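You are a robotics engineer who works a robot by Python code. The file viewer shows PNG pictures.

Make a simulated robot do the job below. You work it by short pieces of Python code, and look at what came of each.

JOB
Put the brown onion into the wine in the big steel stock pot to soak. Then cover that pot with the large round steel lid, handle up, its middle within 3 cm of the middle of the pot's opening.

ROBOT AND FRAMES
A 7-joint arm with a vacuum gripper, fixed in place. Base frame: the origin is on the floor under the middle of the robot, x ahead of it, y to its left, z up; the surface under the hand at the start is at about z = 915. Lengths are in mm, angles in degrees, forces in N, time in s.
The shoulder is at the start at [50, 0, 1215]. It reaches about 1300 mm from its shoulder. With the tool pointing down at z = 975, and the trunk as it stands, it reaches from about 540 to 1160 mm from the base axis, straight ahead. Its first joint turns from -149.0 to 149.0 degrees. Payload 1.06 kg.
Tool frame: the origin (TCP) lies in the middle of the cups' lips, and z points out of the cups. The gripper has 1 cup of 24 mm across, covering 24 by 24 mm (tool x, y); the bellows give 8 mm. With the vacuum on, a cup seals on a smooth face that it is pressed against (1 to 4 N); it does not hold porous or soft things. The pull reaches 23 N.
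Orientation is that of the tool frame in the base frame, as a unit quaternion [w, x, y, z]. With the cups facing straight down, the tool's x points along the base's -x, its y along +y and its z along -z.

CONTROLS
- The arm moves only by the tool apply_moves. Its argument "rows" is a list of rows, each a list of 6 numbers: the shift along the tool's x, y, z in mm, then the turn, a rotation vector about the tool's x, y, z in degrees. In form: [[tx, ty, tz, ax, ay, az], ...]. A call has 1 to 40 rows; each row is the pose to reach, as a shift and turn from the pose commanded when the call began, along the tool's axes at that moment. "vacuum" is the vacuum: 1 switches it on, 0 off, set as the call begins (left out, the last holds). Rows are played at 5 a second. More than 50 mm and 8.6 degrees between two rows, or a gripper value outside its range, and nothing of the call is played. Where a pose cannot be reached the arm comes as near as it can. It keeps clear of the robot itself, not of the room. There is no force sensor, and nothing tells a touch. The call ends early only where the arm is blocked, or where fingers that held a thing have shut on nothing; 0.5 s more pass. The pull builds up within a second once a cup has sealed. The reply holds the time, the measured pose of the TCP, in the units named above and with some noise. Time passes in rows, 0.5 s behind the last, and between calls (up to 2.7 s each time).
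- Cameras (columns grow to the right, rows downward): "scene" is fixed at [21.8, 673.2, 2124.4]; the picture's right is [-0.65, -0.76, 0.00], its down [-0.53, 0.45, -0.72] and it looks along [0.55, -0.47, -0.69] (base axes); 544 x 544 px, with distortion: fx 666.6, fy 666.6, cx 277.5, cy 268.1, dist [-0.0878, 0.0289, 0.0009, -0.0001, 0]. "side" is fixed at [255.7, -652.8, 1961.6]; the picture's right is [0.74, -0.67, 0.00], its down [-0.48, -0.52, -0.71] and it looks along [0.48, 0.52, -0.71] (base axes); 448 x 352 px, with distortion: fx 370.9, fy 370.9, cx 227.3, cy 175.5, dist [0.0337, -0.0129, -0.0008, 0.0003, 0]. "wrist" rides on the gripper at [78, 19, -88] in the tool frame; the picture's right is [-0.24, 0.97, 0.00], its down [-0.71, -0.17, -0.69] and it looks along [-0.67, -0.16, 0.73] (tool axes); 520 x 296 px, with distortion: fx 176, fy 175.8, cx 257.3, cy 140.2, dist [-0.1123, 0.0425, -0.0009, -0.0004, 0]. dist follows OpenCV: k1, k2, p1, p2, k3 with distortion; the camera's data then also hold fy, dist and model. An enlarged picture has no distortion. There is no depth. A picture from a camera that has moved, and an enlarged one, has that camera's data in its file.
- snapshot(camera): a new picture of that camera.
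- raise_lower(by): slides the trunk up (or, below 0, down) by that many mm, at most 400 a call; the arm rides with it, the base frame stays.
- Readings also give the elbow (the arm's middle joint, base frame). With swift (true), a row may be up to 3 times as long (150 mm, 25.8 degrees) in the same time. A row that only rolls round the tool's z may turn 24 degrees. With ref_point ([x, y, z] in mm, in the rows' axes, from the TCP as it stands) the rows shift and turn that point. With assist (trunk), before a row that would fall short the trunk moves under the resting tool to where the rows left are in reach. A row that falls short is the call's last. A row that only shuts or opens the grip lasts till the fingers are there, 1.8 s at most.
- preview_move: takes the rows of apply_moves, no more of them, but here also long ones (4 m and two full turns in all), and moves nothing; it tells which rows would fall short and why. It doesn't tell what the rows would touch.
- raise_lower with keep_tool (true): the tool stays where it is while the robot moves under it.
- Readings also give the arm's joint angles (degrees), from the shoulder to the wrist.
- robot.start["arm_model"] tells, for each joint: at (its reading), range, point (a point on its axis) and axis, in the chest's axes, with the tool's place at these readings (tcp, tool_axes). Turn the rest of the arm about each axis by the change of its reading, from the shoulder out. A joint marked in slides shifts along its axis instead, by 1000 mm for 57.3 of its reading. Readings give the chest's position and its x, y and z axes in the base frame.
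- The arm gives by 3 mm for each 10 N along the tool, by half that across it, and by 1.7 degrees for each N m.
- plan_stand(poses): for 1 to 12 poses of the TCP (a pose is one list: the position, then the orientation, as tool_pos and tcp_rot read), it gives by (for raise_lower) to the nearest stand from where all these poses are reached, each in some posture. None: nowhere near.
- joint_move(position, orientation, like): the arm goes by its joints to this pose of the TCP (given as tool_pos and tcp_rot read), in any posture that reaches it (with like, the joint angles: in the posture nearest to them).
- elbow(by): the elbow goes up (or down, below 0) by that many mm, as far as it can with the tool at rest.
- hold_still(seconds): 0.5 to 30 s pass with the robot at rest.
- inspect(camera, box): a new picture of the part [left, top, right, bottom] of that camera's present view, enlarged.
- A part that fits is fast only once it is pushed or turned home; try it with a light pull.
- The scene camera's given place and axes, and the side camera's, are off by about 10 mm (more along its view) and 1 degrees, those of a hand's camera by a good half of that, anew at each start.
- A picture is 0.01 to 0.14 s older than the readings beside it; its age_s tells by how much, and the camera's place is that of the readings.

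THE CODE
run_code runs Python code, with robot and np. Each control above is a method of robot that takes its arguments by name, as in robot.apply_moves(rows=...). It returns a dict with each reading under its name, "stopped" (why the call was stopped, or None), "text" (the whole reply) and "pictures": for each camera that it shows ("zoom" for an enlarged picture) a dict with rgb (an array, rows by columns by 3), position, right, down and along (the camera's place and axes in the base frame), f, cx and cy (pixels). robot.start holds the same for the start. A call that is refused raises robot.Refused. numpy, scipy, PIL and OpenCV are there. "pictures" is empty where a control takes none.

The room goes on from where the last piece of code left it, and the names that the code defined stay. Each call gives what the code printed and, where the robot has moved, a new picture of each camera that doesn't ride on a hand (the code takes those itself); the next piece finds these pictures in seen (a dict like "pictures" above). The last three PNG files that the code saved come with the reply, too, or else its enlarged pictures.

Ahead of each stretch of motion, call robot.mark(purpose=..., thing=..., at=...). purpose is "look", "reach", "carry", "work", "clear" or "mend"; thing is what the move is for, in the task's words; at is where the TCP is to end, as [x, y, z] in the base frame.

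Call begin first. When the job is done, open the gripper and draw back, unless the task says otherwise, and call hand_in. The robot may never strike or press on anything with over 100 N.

Request:
begin()

```text
The code runs in /workdir/runs/start0.
t: 0.0
tool_pos: [892.9, -293.6, 1347.8]
tcp_rot: [0.0, 0.0, 1.0, 0.0]
joint angles: [19.2, 110.1, 11.7, 15.2, 0.0, -110.1, -19.2]
elbow: [804.0, -260.4, 1506.8]
trunk travel left (down, up): [-710.0, 0.0]
chest position: [-0.4, -0.7, 1213.4]
chest axes: [[1.0, -0.0002, 0.0], [0.0002, 1.0, 0.0], [0.0, 0.0, 1.0]]
at 0 s; pictures: scene, side
```

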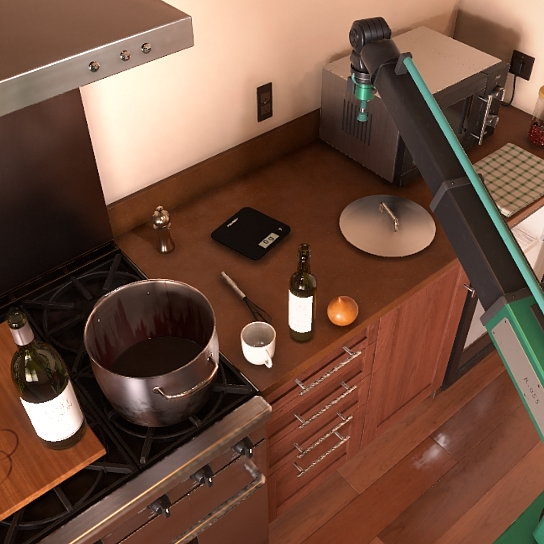

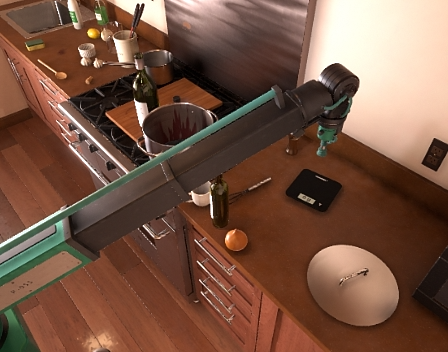

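```python
import json
from PIL import Image
print({k:v for k,v in robot.start.items() if k!='pictures'})
for k,p in robot.start['pictures'].items():
    print(k,{a:b for a,b in p.items() if a!='rgb'})
r=robot.inspect(camera='scene',box=[70,260,240,440]); zp1=r['pictures']['zoom']
print({a:b for a,b in zp1.items() if a!='rgb'}, zp1['rgb'].shape)
r=robot.inspect(camera='scene',box=[295,270,385,360]); zo1=r['pictures']['zoom']
r=robot.inspect(camera='scene',box=[330,170,445,285]); zl1=r['pictures']['zoom']
```

```text
{'stopped': None, 'text': 't: 0.0\ntool_pos: [892.9, -293.6, 1347.8]\ntcp_rot: [0.0, 0.0, 1.0, 0.0]\njoint angles: [19.2, 110.1, 11.7, 15.2, 0.0, -110.1, -19.2]\nelbow: [804.0, -260.4, 1506.8]\ntrunk travel left (down, up): [-710.0, 0.0]\nchest position: [-0.4, -0.7, 1213.4]\nchest axes: [[1.0, -0.0002, 0.0], [0.0002, 1.0, 0.0], [0.0, 0.0, 1.0]]', 't': 0.0, 'tool_pos': [892.9, -293.6, 1347.8], 'tcp_rot': [0.0, 0.0, 1.0, 0.0], 'joint angles': [19.2, 110.1, 11.7, 15.2, 0.0, -110.1, -19.2], 'elbow': [804.0, -260.4, 1506.8], 'trunk travel left (down, up)': [-710.0, 0.0], 'chest position': [-0.4, -0.7, 1213.4], 'chest axes': [[1.0, -0.0002, 0.0], [0.0002, 1.0, 0.0], [0.0, 0.0, 1.0]], 'arm_model': {'at': [19.2, 110.1, 11.72, 15.22, 0.0, -110.1, -19.19], 'range': [[-147.0, 147.0], [38.0, 138.0], [0.0, 18.0], [0.0, 18.0], [-164.0, 164.0], [-115.0, 115.0], [-172.0, 172.0]], 'point': [[50.0, 0.0, -129.9], [50.0, 0.0, 0.1], [550.6, -174.4, 194.1], [803.9, -262.6, 292.2], [803.9, -262.6, 292.2], [892.6, -293.5, 326.6], [892.6, -293.5, 261.6]], 'axis': [[0.0, 0.0, -1.0], [-0.3289, -0.9443, 0.0], [0.8868, -0.3089, 0.3437], [0.8868, -0.3089, 0.3437], [0.8868, -0.3089, 0.3437], [-0.3289, -0.9443, 0.0], [0.0, 0.0, -1.0]], 'slides': [False, False, True, True, False, False, False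], 'tcp': [892.6, -293.5, 133.6], 'tool_axes': [[-1.0, 0.0002, 0.0], [0.0002, 1.0, 0.0], [0.0, 0.0, -1.0]]}}
scene {'position': array([  21.8,  673.2, 2124.4]), 'right': array([-0.6471, -0.7624,  0.    ]), 'down': array([-0.5263,  0.4467, -0.7235]), 'along': array([ 0.5516, -0.4681, -0.6903]), 'f': 666.6, 'cx': 277.5, 'cy': 268.1, 'fy': 666.6, 'dist': array([-0.0878,  0.0289,  0.0009, -0.0001,  0.    ]), 'model': 'radial', 'age_s': 0.085}
wrist {'position': array([ 814.6, -275.6, 1436.9]), 'right': array([2.352e-01, 9.719e-01, 2.000e-04]), 'down': array([ 0.7079, -0.1715,  0.6852]), 'along': array([ 0.666 , -0.161 , -0.7283]), 'f': 176.0, 'cx': 257.3, 'cy': 140.2, 'fy': 175.8, 'dist': array([-0.1123,  0.0425, -0.0009, -0.0004,  0.    ]), 'model': 'radial', 'age_s': 0.079}
side {'position': array([ 255.7, -652.8, 1961.6]), 'right': array([ 0.739 , -0.6737,  0.    ]), 'down': array([-0.4771, -0.5234, -0.706 ]), 'along': array([ 0.4756,  0.5217, -0.7083]), 'f': 370.9, 'cx': 227.3, 'cy': 175.5, 'fy': 370.9, 'dist': array([ 0.0337, -0.0129, -0.0008,  0.0003,  0.    ]), 'model': 'radial', 'age_s': 0.108}
{'position': array([  21.8,  673.2, 2124.4]), 'right': array([-0.6471, -0.7624,  0.    ]), 'down': array([-0.5263,  0.4467, -0.7235]), 'along': array([ 0.5516, -0.4681, -0.6903]), 'f': 1988.2, 'cx': 641.3, 'cy': 24.5, 'age_s': 0.085} (544, 544, 3)
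at 0 s; pictures: 002_zoom.png, 003_zoom.png, 004_zoom.png
```

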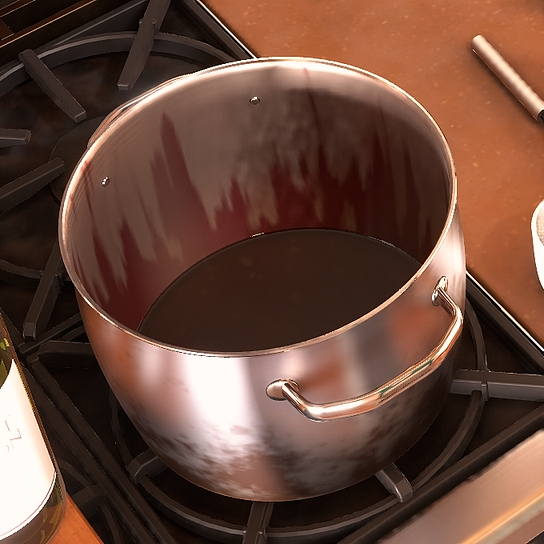

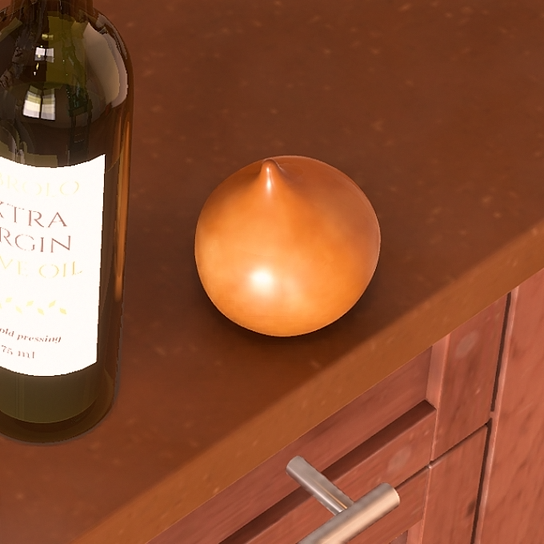

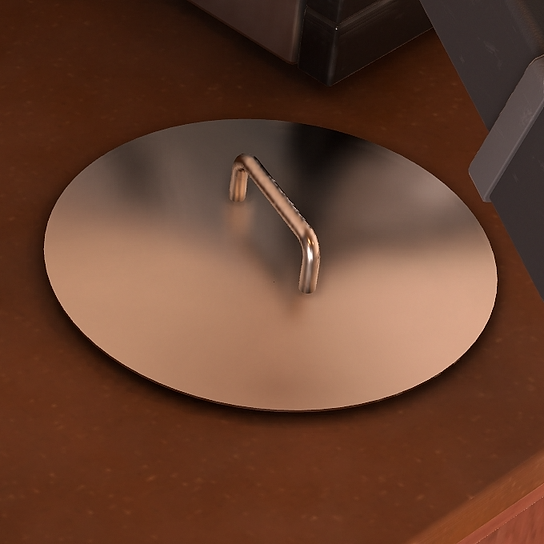

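```python
r=robot.inspect(camera='side',box=[130,85,230,185]); zp2=r['pictures']['zoom']
r=robot.inspect(camera='side',box=[200,210,270,270]); zo2=r['pictures']['zoom']
r=robot.inspect(camera='side',box=[295,235,410,335]); zl2=r['pictures']['zoom']
for z in (zp1,zo1,zl1,zp2,zo2,zl2):
    print({a:b for a,b in z.items() if a in('f','cx','cy')}, z['rgb'].shape)
```

```text
{'f': 1988.2, 'cx': 641.3, 'cy': 24.5} (544, 544, 3)
{'f': 4013.6, 'cx': -105.5, 'cy': -11.2} (544, 544, 3)
{'f': 3118.4, 'cx': -245.9, 'cy': 463.7} (544, 544, 3)
{'f': 1309.4, 'cx': 390.6, 'cy': 318.5} (352, 448, 3)
{'f': 2180.1, 'cx': 178.7, 'cy': -202.7} (352, 448, 3)
{'f': 1311.6, 'cx': -215.4, 'cy': -209.0} (352, 448, 3)
at 0 s; pictures: 005_zoom.png, 006_zoom.png, 007_zoom.png
```

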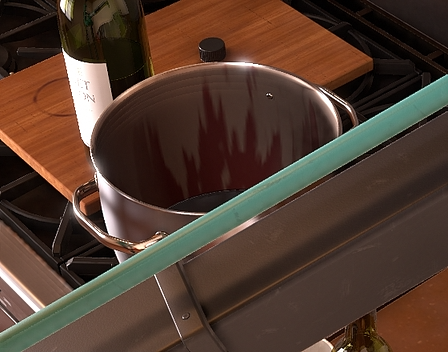

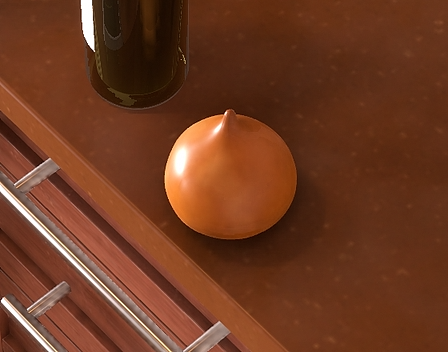

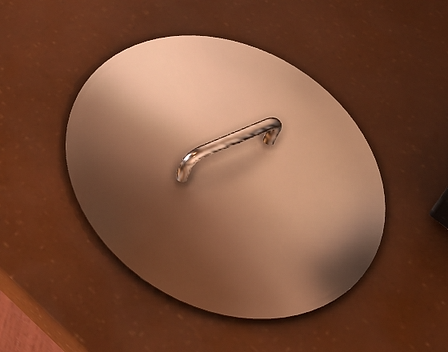

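```python
r=robot.snapshot(camera='wrist'); w0=r['pictures']['wrist']
Image.fromarray(w0['rgb']).resize((1040,592),Image.LANCZOS).save('w0.png')
Image.fromarray(robot.start['pictures']['scene']['rgb']).resize((1088,1088),Image.LANCZOS).save('s0.png')
Image.fromarray(robot.start['pictures']['side']['rgb']).resize((1344,1056),Image.LANCZOS).save('d0.png')
```

```text
at 0 s; pictures: w0.png, s0.png, d0.png
```

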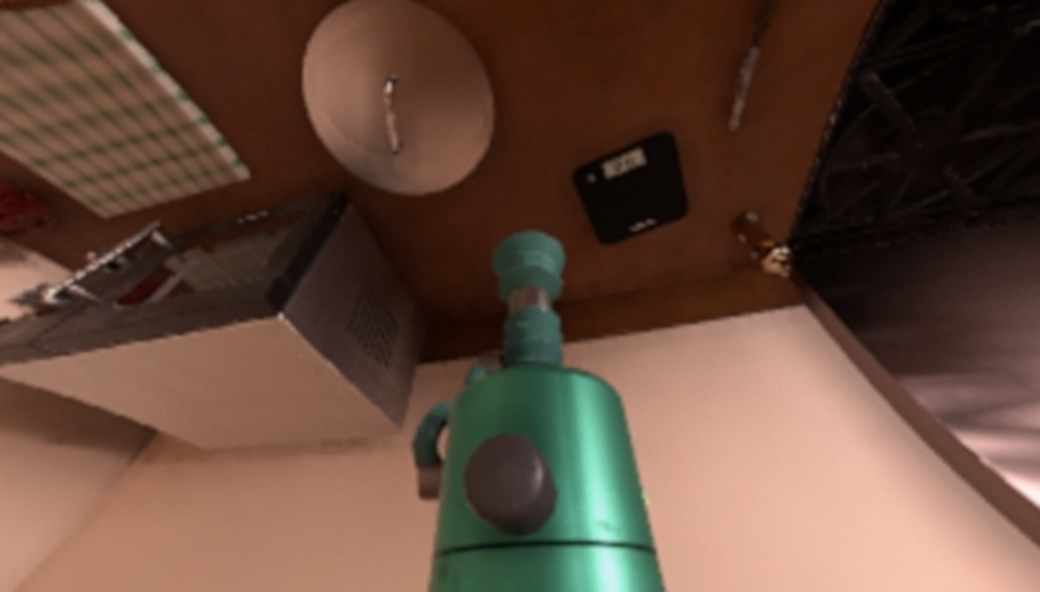

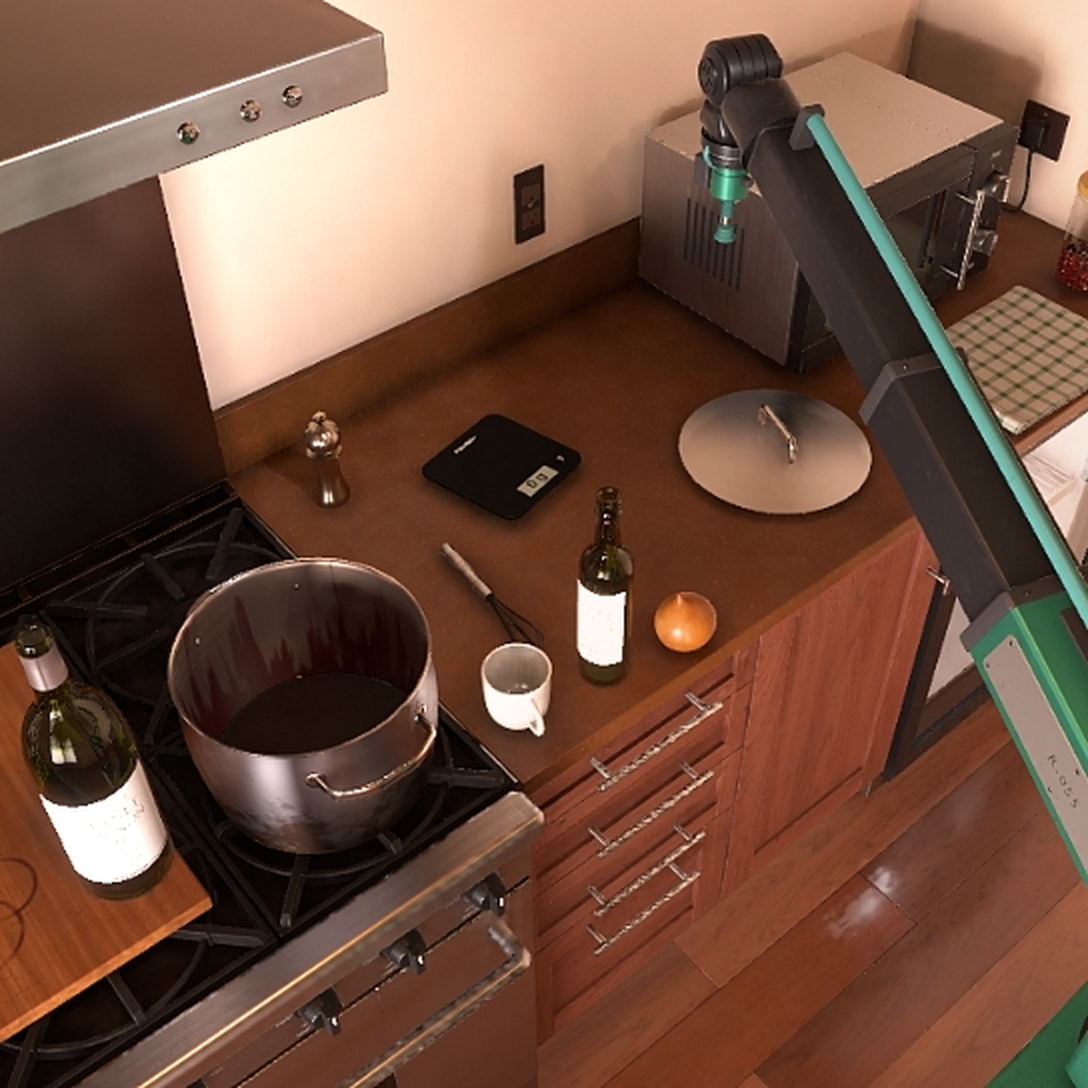

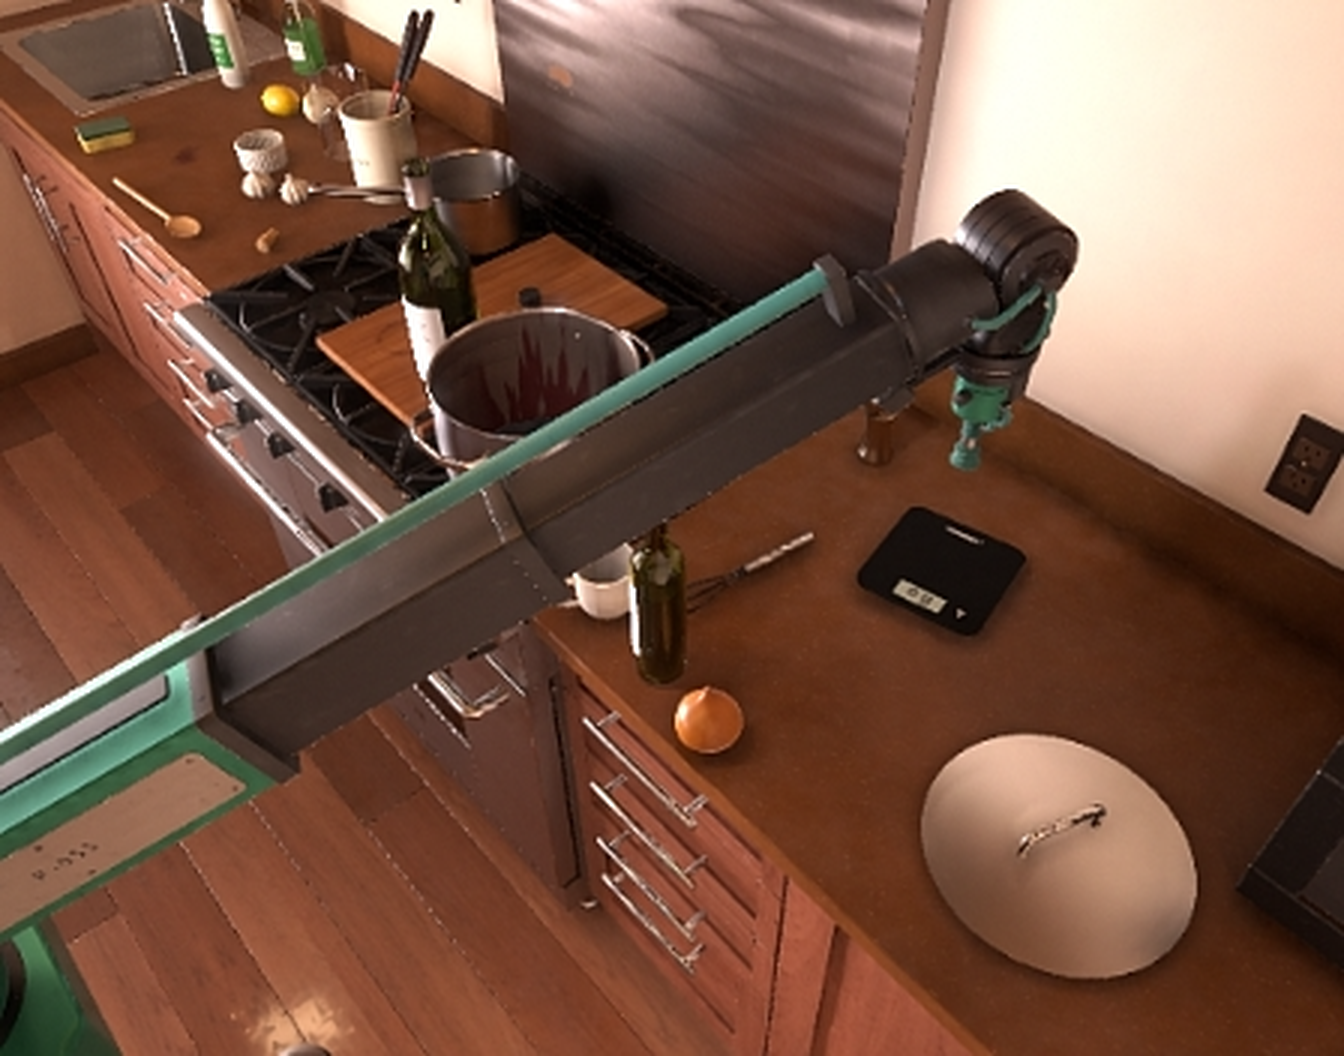

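```python
import cv2
from scipy.spatial.transform import Rotation as Rot
from scipy.optimize import least_squares
def ray(p,u,v):
    if 'dist' in p and p['dist'] is not None:
        K=np.array([[p['f'],0,p['cx']],[0,p.get('fy',p['f']),p['cy']],[0,0,1]])
        x,y=cv2.undistortPointsIter(np.array([[[u,v]]],float),K,np.array(p['dist'],float),None,None,(3,100,1e-9))[0,0]
    else:
        x=(u-p['cx'])/p['f']; y=(v-p['cy'])/p['f']
    d=x*p['right']+y*p['down']+p['along']
    return np.array(p['position'],float), d/np.linalg.norm(d)
def onz(p,u,v,z):
    o,d=ray(p,u,v); return o+d*(z-o[2])/d[2]
def tri(*rs):
    A=np.zeros((3,3));b=np.zeros(3)
    for o,d in rs:
        M=np.eye(3)-np.outer(d,d);A+=M;b+=M@o
    x=np.linalg.solve(A,b)
    return x,[np.linalg.norm(np.cross(x-o,d)) for o,d in rs]
np.set_printoptions(precision=2,suppress=True)
print('onion tip',tri(ray(zo1,269,161),ray(zo2,230,111)))
print('onion c',tri(ray(zo1,288,245),ray(zo2,231,176)))
print('h near',tri(ray(zl1,307,290),ray(zl2,182,180)))
print('h far',tri(ray(zl1,237,199),ray(zl2,268,143)))
r=robot.inspect(camera='scene',box=[320,50,410,140]); zg1=r['pictures']['zoom']
r=robot.inspect(camera='side',box=[290,110,365,169]); zg2=r['pictures']['zoom']
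```

```text
onion tip (array([ 758.06, -140.79,  996.5 ]), [np.float64(2.9387053882451664), np.float64(2.9387053882448484)])
onion c (array([ 751.78, -148.69,  948.83]), [np.float64(3.775300011684677), np.float64(3.7753000116845445)])
h near (array([ 874.18, -472.47,  939.94]), [np.float64(2.3541343276430795), np.float64(2.3541343276427784)])
h far (array([ 957.79, -502.03,  941.17]), [np.float64(2.0899590559714474), np.float64(2.089959055971492)])
at 0 s; pictures: 009_zoom.png, 010_zoom.png
```

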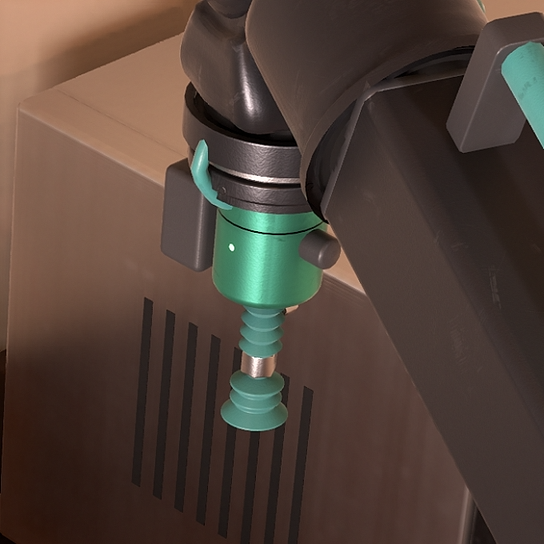

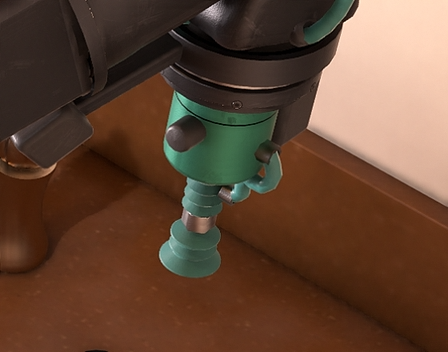

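```python
r=robot.inspect(camera='scene',box=[205,188,296,279]); zs1=r['pictures']['zoom']
r=robot.inspect(camera='side',box=[276,160,351,219]); zs2=r['pictures']['zoom']
r=robot.inspect(camera='wrist',box=[260,58,380,130]); zs3=r['pictures']['zoom']
```

```text
at 0 s; pictures: 011_zoom.png, 012_zoom.png, 013_zoom.png
```

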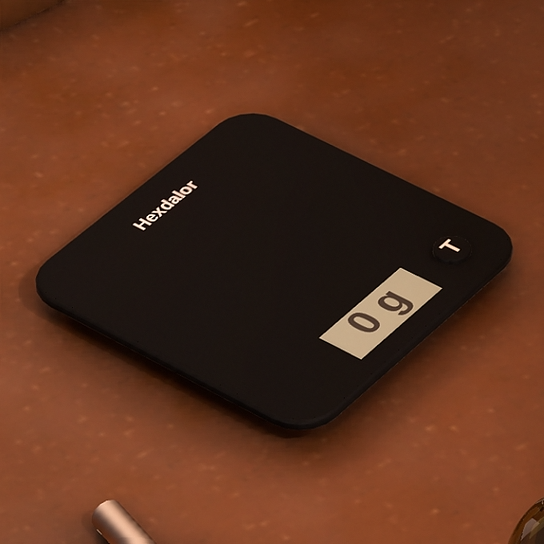

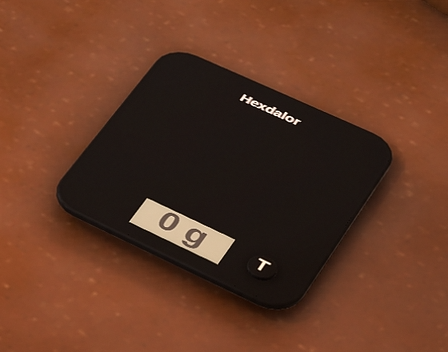

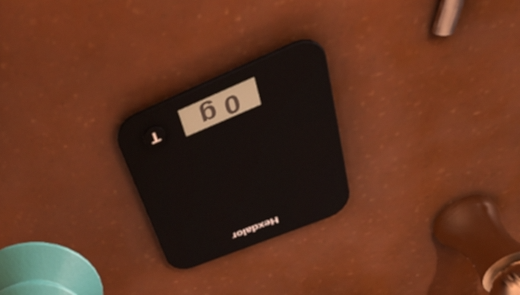

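```python
r=robot.inspect(camera='wrist',box=[110,0,290,102]); zl3=r['pictures']['zoom']
r=robot.inspect(camera='wrist',box=[150,30,240,82]); zh3=r['pictures']['zoom']
r=robot.inspect(camera='wrist',box=[215,105,315,162]); zg3=r['pictures']['zoom']
print({a:b for a,b in zg3.items() if a!='rgb'})
def proj(p,X):
    X=np.atleast_2d(X)-p['position']
    c=np.stack([X@p['right'],X@p['down'],X@p['along']],1)
    x=c[:,0]/c[:,2];y=c[:,1]/c[:,2]
    if 'dist' in p:
        k1,k2,p1,p2,k3=p['dist'];r2=x*x+y*y;q=1+k1*r2+k2*r2*r2+k3*r2**3
        x,y=x*q+2*p1*x*y+p2*(r2+2*x*x), y*q+p1*(r2+2*y*y)+2*p2*x*y
    return np.stack([p['f']*x+p['cx'],p.get('fy',p['f'])*y+p['cy']],1)
T0=np.array(robot.start['tool_pos'])
print(proj(zg1,T0),proj(zg2,T0),proj(zg3,T0))
print(r['text'])
```

```text
{'position': array([ 814.6, -275.6, 1436.9]), 'right': array([0.24, 0.97, 0.  ]), 'down': array([ 0.71, -0.17,  0.69]), 'along': array([ 0.67, -0.16, -0.73]), 'f': 897.3, 'cx': 219.5, 'cy': 182.5, 'age_s': 0.079}
[[214.13 424.01]] [[175.97 249.57]] [[226.26 163.53]]
5.10 times; it has an f, cx and cy of its own
at 0 s; pictures: 014_zoom.png, 015_zoom.png, 016_zoom.png
```

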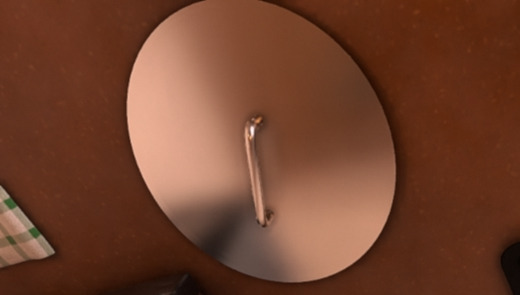

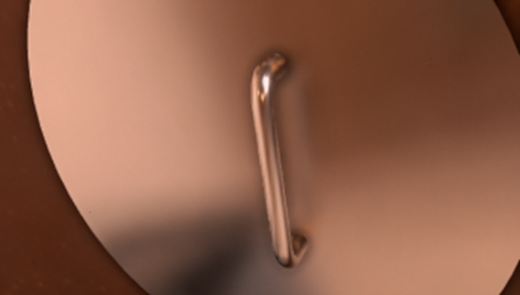

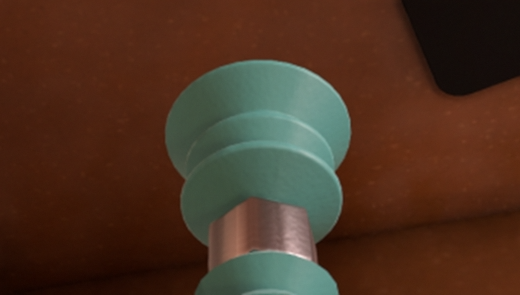

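```python
r=robot.inspect(camera='scene',box=[280,335,371,426]); zd1=r['pictures']['zoom']
r=robot.inspect(camera='side',box=[180,230,255,289]); zd2=r['pictures']['zoom']
r=robot.inspect(camera='scene',box=[215,235,330,350]); zw1=r['pictures']['zoom']
```

```text
at 0 s; pictures: 017_zoom.png, 018_zoom.png, 019_zoom.png
```

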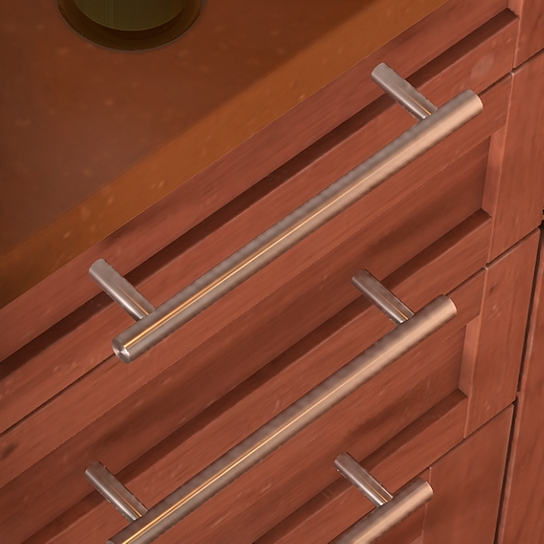

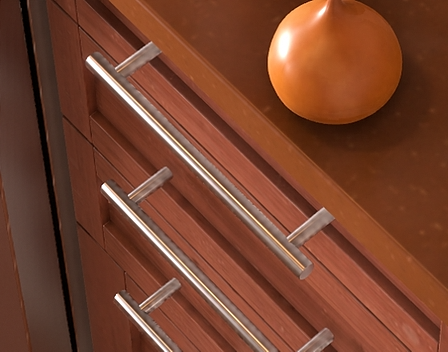

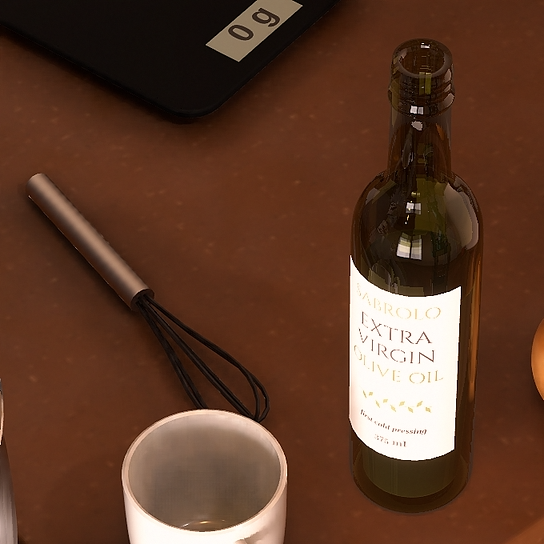

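```python
r=robot.inspect(camera='scene',box=[220,60,311,151]); zu1=r['pictures']['zoom']
r=robot.inspect(camera='side',box=[373,125,448,184]); zu2=r['pictures']['zoom']
r=robot.inspect(camera='side',box=[203,160,278,219]); zw2=r['pictures']['zoom']
```

```text
at 0 s; pictures: 020_zoom.png, 021_zoom.png, 022_zoom.png
```

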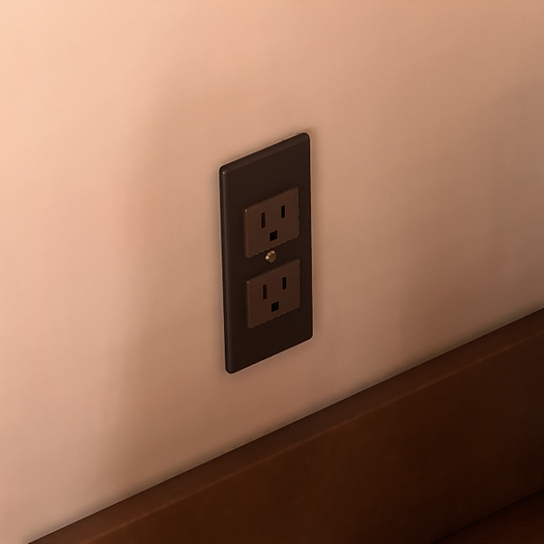

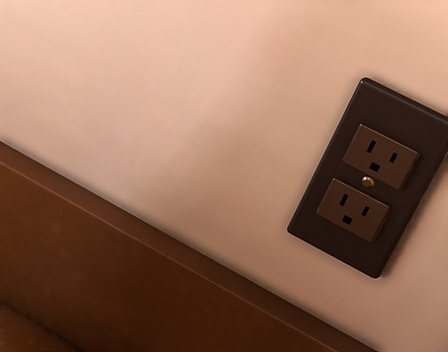

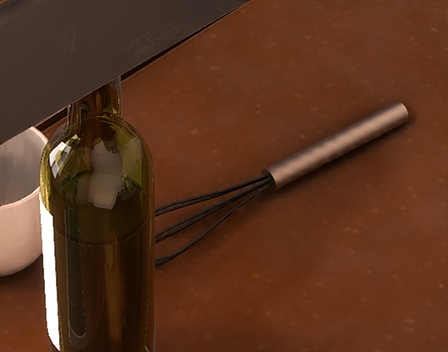

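```python
from scipy.ndimage import map_coordinates, gaussian_filter
def ell_pts(e,n=90):
    (cx,cy),(a,b),ang=e; t=np.linspace(0,2*np.pi,n,endpoint=False); c,s=np.cos(np.radians(ang)),np.sin(np.radians(ang))
    P=np.stack([a/2*np.cos(t),b/2*np.sin(t)],1); N=np.stack([b*np.cos(t),a*np.sin(t)],1);N/=np.linalg.norm(N,axis=1)[:,None]
    M=np.array([[c,s],[-s,c]])
    return P@M+[cx,cy],N@M
def refine(z,pts,w=6,chan=None,n=90,sign=-1,thr=1.2,fit=True):
    im=z['rgb'].astype(float); g=im.mean(2) if chan is None else im@np.array(chan,float); g=gaussian_filter(g,0.8)
    e=cv2.fitEllipse(np.array(pts,np.float32)); P,N=ell_pts(e,n); out=[]
    s=np.arange(-w,w+.01,.25)
    for p,nn in zip(P,N):
        q=p+s[:,None]*nn
        if q.min()<1 or q[:,0].max()>g.shape[1]-2 or q[:,1].max()>g.shape[0]-2: continue
        v=map_coordinates(g,[q[:,1],q[:,0]],order=3); d=np.gradient(v)
        d=np.abs(d) if sign==0 else sign*d
        out.append(q[np.argmax(d)])
    out=np.array(out,np.float32); keep=np.ones(len(out),bool)
    if fit:
      for th in (4,3,2,thr,thr):
        e=cv2.fitEllipse(out[keep]); P,_=ell_pts(e,2000)
        d=np.min(np.linalg.norm(out[:,None]-P[None],axis=2),1); keep=d<th
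    return out[keep].astype(float),e
def show(z,ptsl,name,sc=2):
    im=cv2.resize(z['rgb'],None,fx=sc,fy=sc,interpolation=cv2.INTER_CUBIC).copy()
    cols=[(0,255,0),(0,128,255),(255,0,255),(255,255,0),(0,255,255)]
    for i,pts in enumerate(ptsl):
        for p in np.atleast_2d(pts): cv2.circle(im,(int(round((p[0]+.5)*sc-.5)),int(round((p[1]+.5)*sc-.5))),2,cols[i%5],-1)
    if name: Image.fromarray(im).save(name)
    return im
def tile(ims,name):
    h=max(i.shape[0] for i in ims)
    Image.fromarray(np.concatenate([np.pad(i,((0,h-i.shape[0]),(0,0),(0,0))) for i in ims],1)).save(name)
L1,_=refine(zl1,[(44,250),(100,157),(240,119),(400,157),(497,280),(430,379),(290,410),(130,368)],w=4,chan=[0,.5,.5],sign=0)
L2,_=refine(zl2,[(66,145),(100,66),(185,35),(310,77),(385,210),(350,290),(262,319),(130,270)],w=5,chan=[0,.5,.5])
L3,_=refine(zl3,[(127,105),(160,22),(300,19),(372,90),(396,175),(360,258),(292,282),(170,212)],w=5,chan=[0,.5,.5])
P1,_=refine(zp1,[(59,230),(100,135),(190,74),(280,57),(390,83),(457,185),(415,278),(330,335),(220,356),(110,321)],w=3)
P2,_=refine(zp2,[(90,150),(120,95),(170,70),(225,62),(300,77),(342,120),(110,187),(150,207),(195,215)],w=3)
P2=np.array([p for p in P2 if p[1]<330-p[0]*0.585-3])
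tile([show(zl1,[L1],None,1),show(zl2,[L2],None,1),show(zl3,[L3],None,1)],'a.png')
tile([show(zp1,[P1],None,2),show(zp2,[P2],None,2)],'b.png')
G1,_=refine(zg1,[(220,413),(254,431),(288,415),(254,396),(232,426),(276,427)],w=3,chan=[-1,1,0],fit=False,n=40);G1=G1[G1[:,1]>411]
G2,_=refine(zg2,[(159,256),(190,278),(221,260),(190,238),(168,270),(211,274)],w=3,chan=[-1,1,0],fit=False,n=40);G2=G2[G2[:,1]>256]
G3,_=refine(zg3,[(165,130),(258,60),(352,130),(258,202),(190,85),(325,82)],w=4,chan=[-1,1,0],fit=False,n=40);G3=G3[G3[:,1]<145]
tile([show(zg1,[G1],None,2)[700:950,350:650],show(zg2,[G2],None,2)[400:650,250:550],show(zg3,[G3],None,2)[80:400,280:750]],'c.png')
```

```text
at 0 s; pictures: a.png, b.png, c.png
```

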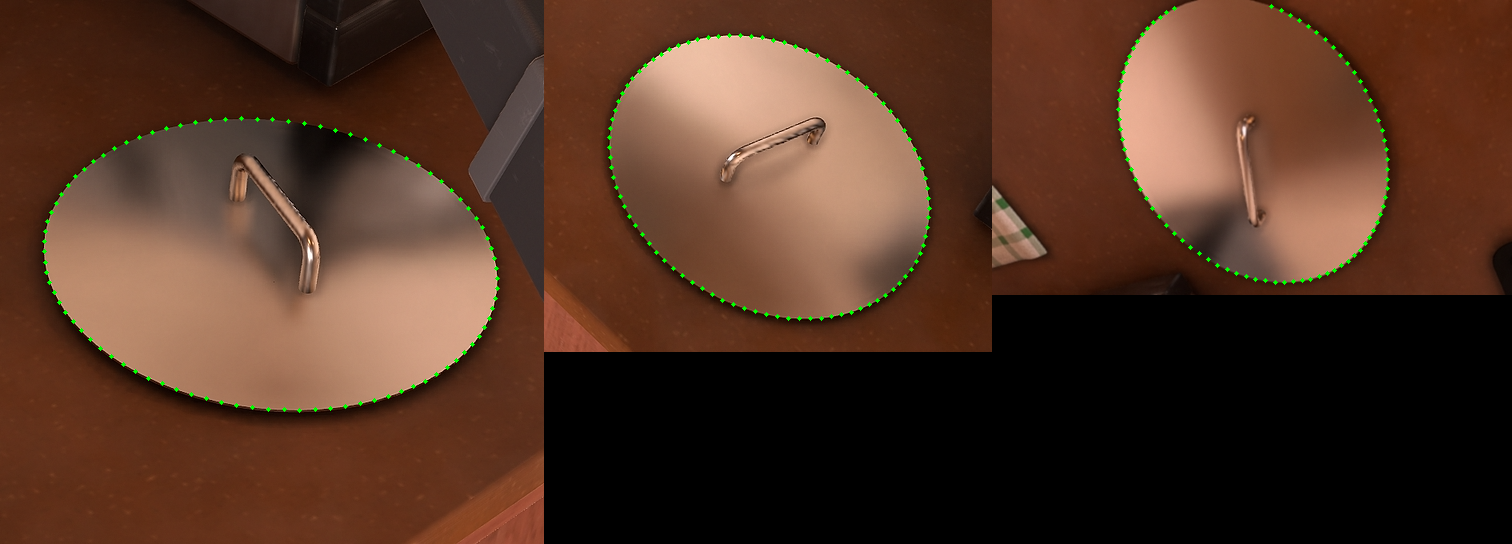

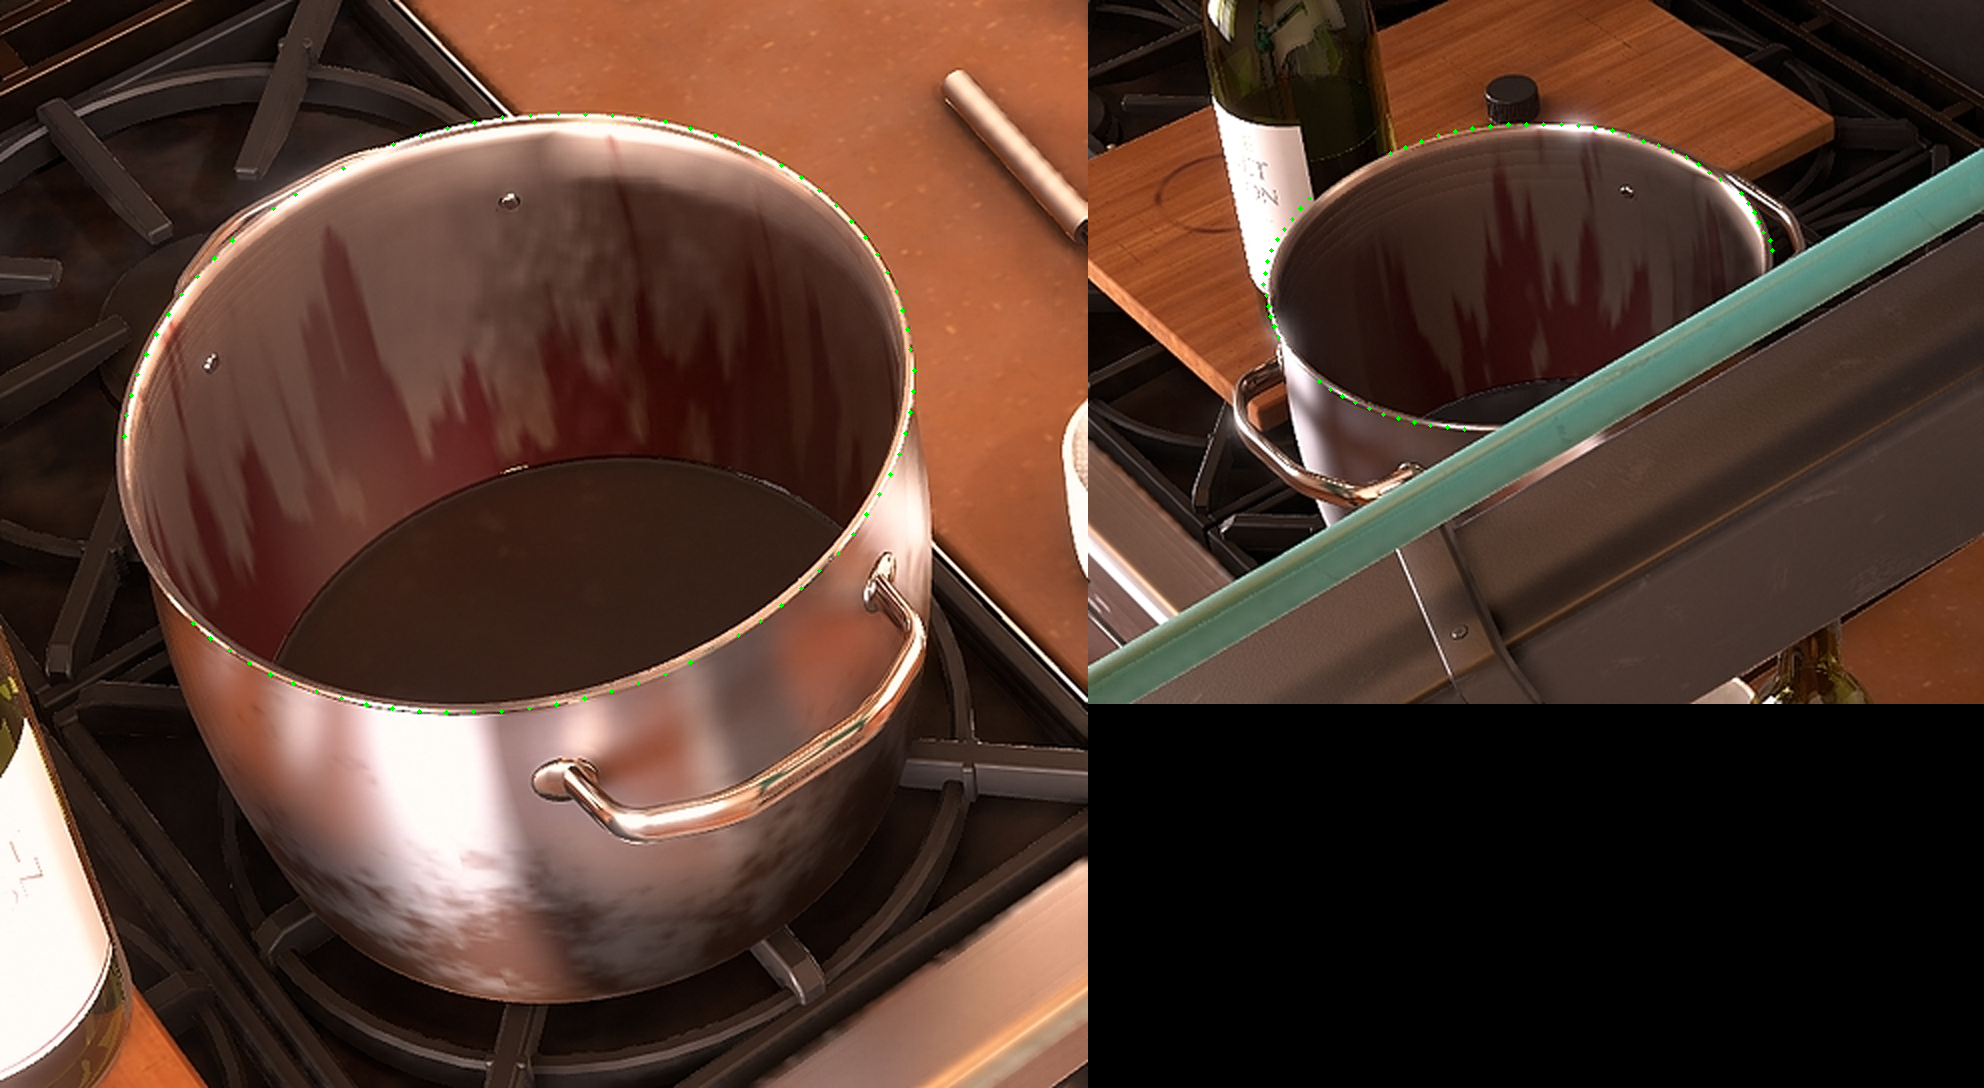

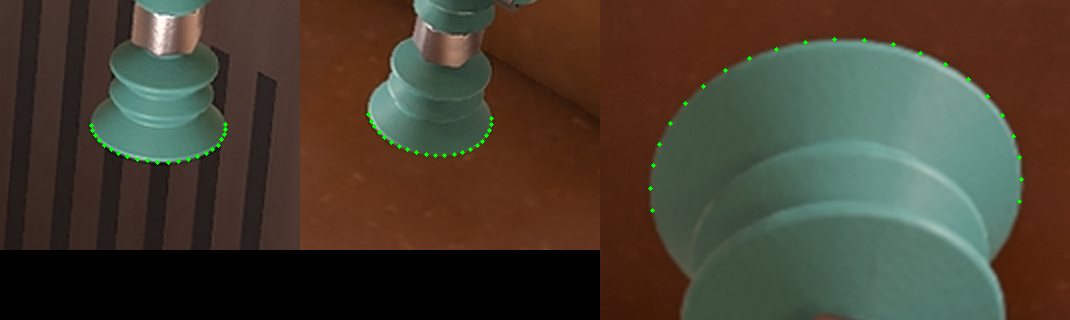

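```python
for z in (zp1,zo1,zl1,zg1,zs1,zd1,zw1,zu1): z['cam']='scene'
for z in (zp2,zo2,zl2,zg2,zs2,zd2,zw2,zu2): z['cam']='side'
for z in (zl3,zh3,zg3,zs3,w0): z['cam']='wrist'
S0=dict(robot.start['pictures']['scene'],cam='scene');D0=dict(robot.start['pictures']['side'],cam='side')
P2=P2[~((P2[:,0]<115)&(P2[:,1]<150))]
CAMS=['scene','side','wrist']
CAL={c:np.zeros(6) for c in CAMS}
def cor(p,cal=None):
    c=(cal or CAL)[p['cam']]
    M=np.stack([p['right'],p['down'],p['along']],1)
    M2=M@Rot.from_rotvec(np.radians(c[3:])).as_matrix()
    q=dict(p); q['position']=p['position']+M@c[:3]; q['right'],q['down'],q['along']=M2.T
    return q
def q2R(q): return Rot.from_quat([q[1],q[2],q[3],q[0]]).as_matrix()
def R2q(R):
    q=Rot.from_matrix(R).as_quat(); return [float(q[3]),float(q[0]),float(q[1]),float(q[2])]
PTS={
 'tip':[(zo1,269,162,2),(zo2,230,112,2)],
 'd1':[(zs1,319,337.5,1),(zs2,146.5,198.5,1),(zs3,262,104,1)],
 'd2':[(zs1,401,267.5,1),(zs2,235.5,238.5,1),(zs3,186.5,137,1)],
 'd3':[(zs1,442.5,288,1),(zs2,218.5,264,1),(zs3,177.5,110.5,1)],
 'd4':[(zs1,361.5,359,1),(zs2,129,223,1),(zs3,254.5,76.5,1)],
 'screw':[(zu1,271,256.5,1),(zu2,368,182,1)],
 'g1':[(zu1,273.5,236,1),(zu2,374.5,167,1)],
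 'g2':[(zu1,275,306.5,1),(zu2,347,219.5,1)],
 'hl':[(zd1,121,351,1.5),(zd2,93,60,2)],
 'hr':[(zd1,474,101,2),(zd2,305,271,1.5)],
 'hr2':[(zd1,448,305,2)],
 'hl2':[(zd2,107,188,2)],
 'wh':[(zw1,142,299,2),(zw2,270,180,2)],
 'riv':[(zp1,105.5,181,1),(zp2,269,95.5,1)],
 'hn':[(zl1,307.5,287,3),(zl2,182,177,3),(zh3,277,62,4)],
 'hf':[(zl1,238,196,3),(zl2,268,140,3),(zh3,299,243,4)],
}
CIRC={'lid':[(zl1,L1,2),(zl2,L2,2),(zl3,L3,2)],'pot':[(zp1,P1,3),(zp2,P2,3)]}
CIRC0={'lid':[915,-487,922,138],'pot':[870,270,1110,130]}
R0=q2R(robot.start['tcp_rot'])
CUPS=[(T0,R0,[(zg1,G1),(zg2,G2),(zg3,G3)])]
def circ_res(p,pts,c,n,r):
    # pixel distance from projected circle
    x=(pts[:,0]-p['cx'])/p['f'];y=(pts[:,1]-p['cy'])/p['f']
    def f(x,y):
        d=x[:,None]*p['right']+y[:,None]*p['down']+p['along']
        t=((c-p['position'])@n)/(d@n); X=p['position']+d*t[:,None]
        return np.linalg.norm(X-c,axis=1)-r
    e=1/p['f']*0.1; f0=f(x,y); g=np.hypot(f(x+e,y)-f0,f(x,y+e)-f0)/0.1
    return f0/g
EZ=np.array([0,0,1.])
def extra(X,C,cal):
    r=[]
    r+=[(X['hl'][2]-X['hr'][2])/0.2]
    r+=list((X['hr2']-X['hr'])[:2]/0.2)+list((X['hl2']-X['hl'])[:2]/0.2)+[(X['hl2'][2]-X['hr2'][2])/0.2]
    r+=[(X[k][2]-X['d1'][2])/0.1 for k in('d2','d3','d4')]
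    r+=list((X['g1']-X['g2'])[:2]/0.1)
    r+=[(C['lid'][2]-921)/4]
    return r
def BA(verbose=True):
    global CAL,X,C,rc
    names=list(PTS);cn=list(CIRC)
    x0=[CAL[c] for c in CAMS]
    for k in names:
        o=PTS[k]
        x0.append(tri(*[ray(cor(z),u,v) for z,u,v,s in o])[0] if len(o)>1 else onz(cor(o[0][0]),o[0][1],o[0][2],720))
    x0+=[CIRC0[k] for k in cn]+[[12.,0.]]+[np.zeros(3)]*len(CUPS)
    x0=np.concatenate(x0)
    def un(x):
        cal={c:x[6*i:6*i+6] for i,c in enumerate(CAMS)};i=18
        X={k:x[i+3*j:i+3*j+3] for j,k in enumerate(names)};i+=3*len(names)
        C={k:x[i+4*j:i+4*j+4] for j,k in enumerate(cn)};i+=4*len(cn)
        return cal,X,C,x[i:i+2],x[i+2:].reshape(-1,3)
    def res(x,det=False):
        cal,X,C,rc,dT=un(x);R={}
        R['prior']=np.concatenate([cal['scene']/[7,7,12,.7,.7,.7],cal['side']/[7,7,12,.7,.7,.7],cal['wrist']/[4,4,6,.45,.45,.45],[(rc[0]-12)/.5,rc[1]/.5],dT.ravel()/0.5])
        for k in names: R[k]=np.concatenate([(proj(cor(z,cal),X[k])[0]-[u,v])/s for z,u,v,s in PTS[k]])
        for k in cn: R['c'+k]=np.concatenate([circ_res(cor(z,cal),P,C[k][:3],EZ,C[k][3])/s for z,P,s in CIRC[k]])
        for i,(T,Rm,obs) in enumerate(CUPS): R['cup%d'%i]=np.concatenate([circ_res(cor(z,cal),P,T+dT[i]*(z['cam']!='wrist')+Rm[:,2]*rc[1],Rm[:,2],rc[0])/(8 if z['cam']=='wrist' else 1.5) for z,P in obs])
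        R['extra']=np.array(extra(X,C,cal))
        return R if det else np.concatenate(list(R.values()))
    s=least_squares(res,x0,loss='soft_l1',f_scale=2,x_scale='jac')
    CAL,X,C,rc,dT=un(s.x)
    sd=np.sqrt(np.diag(np.linalg.inv(s.jac.T@s.jac)));_,sX,sC,_,_=un(sd)
    if verbose:
        print(CAL,rc,dT)
        for k in names: print(k,X[k],sX[k])
        for k in cn: print(k,C[k],sC[k])
        print({k:round(float(np.sqrt(np.mean(v**2))),2) for k,v in res(s.x,True).items()})
BA()
```

```text
{'scene': array([  0.55, -14.19, -17.15,  -0.49,  -0.59,  -0.1 ]), 'side': array([-1.78,  7.5 ,  3.07,  0.59, -0.16, -0.28]), 'wrist': array([-3.96,  4.09, -8.17, -0.24, -0.25,  0.3 ])} [12.66  0.18] [[-0.01 -0.03 -0.3 ]]
tip [ 764.57 -130.58  994.13] [1.84 1.71 2.91]
d1 [1086.35 -138.18  935.96] [2.12 1.76 3.22]
d2 [1100.1  -197.38  935.96] [2.17 1.56 3.22]
d3 [1076.31 -202.91  935.96] [2.03 1.49 3.22]
d4 [1062.55 -143.96  935.95] [2.   1.69 3.22]
screw [1399.55 -421.31 1124.35] [4.08 2.25 2.44]
g1 [1397.01 -421.18 1137.03] [4.02 2.22 2.34]
g2 [1397.01 -421.18 1097.04] [4.02 2.23 2.57]
hl [713.6   34.82 808.41] [2.57 2.74 4.11]
hr [ 712.09 -165.32  808.45] [2.16 1.91 4.11]
hr2 [ 712.05 -165.33  661.71] [2.17 1.92 5.19]
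hl2 [713.65  34.81 661.73] [2.58 2.74 5.2 ]
wh [957.67   8.04 928.24] [2.31 2.53 3.65]
riv [ 989.98  370.9  1080.84] [3.27 4.71 3.13]
hn [ 882.74 -460.51  939.66] [2.07 2.24 4.07]
hf [ 968.12 -490.59  940.06] [2.56 2.48 4.25]
lid [ 926.   -475.32  927.36  134.76] [1.57 1.63 3.12 0.92]
pot [ 873.1   308.39 1120.66  133.41] [2.88 4.22 2.74 0.97]
{'prior': 0.85, 'tip': 0.4, 'd1': 0.21, 'd2': 0.93, 'd3': 0.6, 'd4': 0.3, 'screw': 0.01, 'g1': 0.1, 'g2': 0.14, 'hl': 1.33, 'hr': 1.49, 'hr2': 0.67, 'hl2': 1.55, 'wh': 0.27, 'riv': 0.16, 'hn': 0.32, 'hf': 0.16, 'clid': 0.26, 'cpot': 0.43, 'cup0': 3.59, 'extra': 0.47}
at 0 s; pictures: none, as the robot has not moved
```

```python
for z,P in CUPS[0][2]:
    print(z['cam'],circ_res(cor(z),P,T0,R0[:,2],rc[0]), proj(cor(z),T0))
```

```text
scene [-12.44 -12.19 -11.68  -9.69  -6.63  -3.     0.41   3.61   6.5    9.08
  11.44  16.23  14.12  12.04   9.58   6.69   3.39  -0.32  -3.94  -7.83
 -10.92 -12.27] [[251.   435.98]]
side [ 0.45  0.49  0.5   0.71  0.62  0.44  0.18  0.07 -0.14 -0.22  0.46  0.23
  0.23  0.21  0.46  0.48  0.53  0.61  0.69  0.54  0.63] [[188.93 256.66]]
wrist [ 4.68  3.66  2.57  1.95  1.58  1.    0.72  0.5   0.12 -0.18 -0.15 -0.01
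  0.24  0.37  0.41  0.86  1.    1.59  2.09  2.71  3.35  3.9   4.77] [[257.22 132.13]]
at 0 s; pictures: none, as the robot has not moved
```

```python
CAL['scene'][1]+=8.5
print(proj(cor(zg1),T0))
BA()
```

```text
[[251.06 413.44]]
{'scene': array([-1.57, -3.96, -3.9 , -0.31, -0.54,  0.12]), 'side': array([ 3.64, -2.61,  6.25,  0.07, -0.44,  0.03]), 'wrist': array([-4.05,  4.37, -0.91,  0.35, -0.06,  0.3 ])} [12.47  0.06] [[ 0.02 -0.11  0.02]]
tip [ 764.61 -127.85  989.27] [1.69 1.56 2.42]
d1 [1084.85 -137.27  931.23] [1.86 1.56 2.58]
d2 [1098.5  -196.27  931.23] [1.86 1.43 2.58]
d3 [1074.84 -201.73  931.23] [1.76 1.37 2.58]
d4 [1061.21 -142.94  931.22] [1.77 1.5  2.58]
screw [1395.94 -420.74 1118.92] [3.27 2.18 2.1 ]
g1 [1393.41 -420.6  1131.57] [3.21 2.16 2.01]
g2 [1393.41 -420.6  1091.66] [3.21 2.16 2.18]
hl [713.26  37.09 805.03] [2.35 2.34 3.26]
hr [ 712.22 -162.22  805.05] [1.97 1.74 3.26]
hr2 [ 712.23 -162.23  658.48] [1.98 1.75 4.18]
hl2 [713.25  37.07 658.47] [2.36 2.35 4.18]
wh [956.42   9.12 924.29] [2.23 2.16 3.06]
riv [ 988.21  369.73 1077.37] [3.2  3.77 2.68]
hn [ 883.26 -458.89  932.79] [1.98 2.09 3.61]
hf [ 968.3  -488.97  933.3 ] [2.45 2.32 3.83]
lid [ 926.18 -473.65  920.59  134.48] [1.44 1.41 2.49 0.73]
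pot [ 871.31  308.68 1117.59  132.41] [2.81 3.4  2.32 0.78]
{'prior': 0.54, 'tip': 0.05, 'd1': 0.29, 'd2': 0.67, 'd3': 0.39, 'd4': 0.35, 'screw': 0.03, 'g1': 0.07, 'g2': 0.09, 'hl': 0.31, 'hr': 0.39, 'hr2': 0.28, 'hl2': 0.47, 'wh': 0.1, 'riv': 0.11, 'hn': 0.2, 'hf': 0.18, 'clid': 0.09, 'cpot': 0.29, 'cup0': 0.08, 'extra': 0.06}
at 0 s; pictures: none, as the robot has not moved
```

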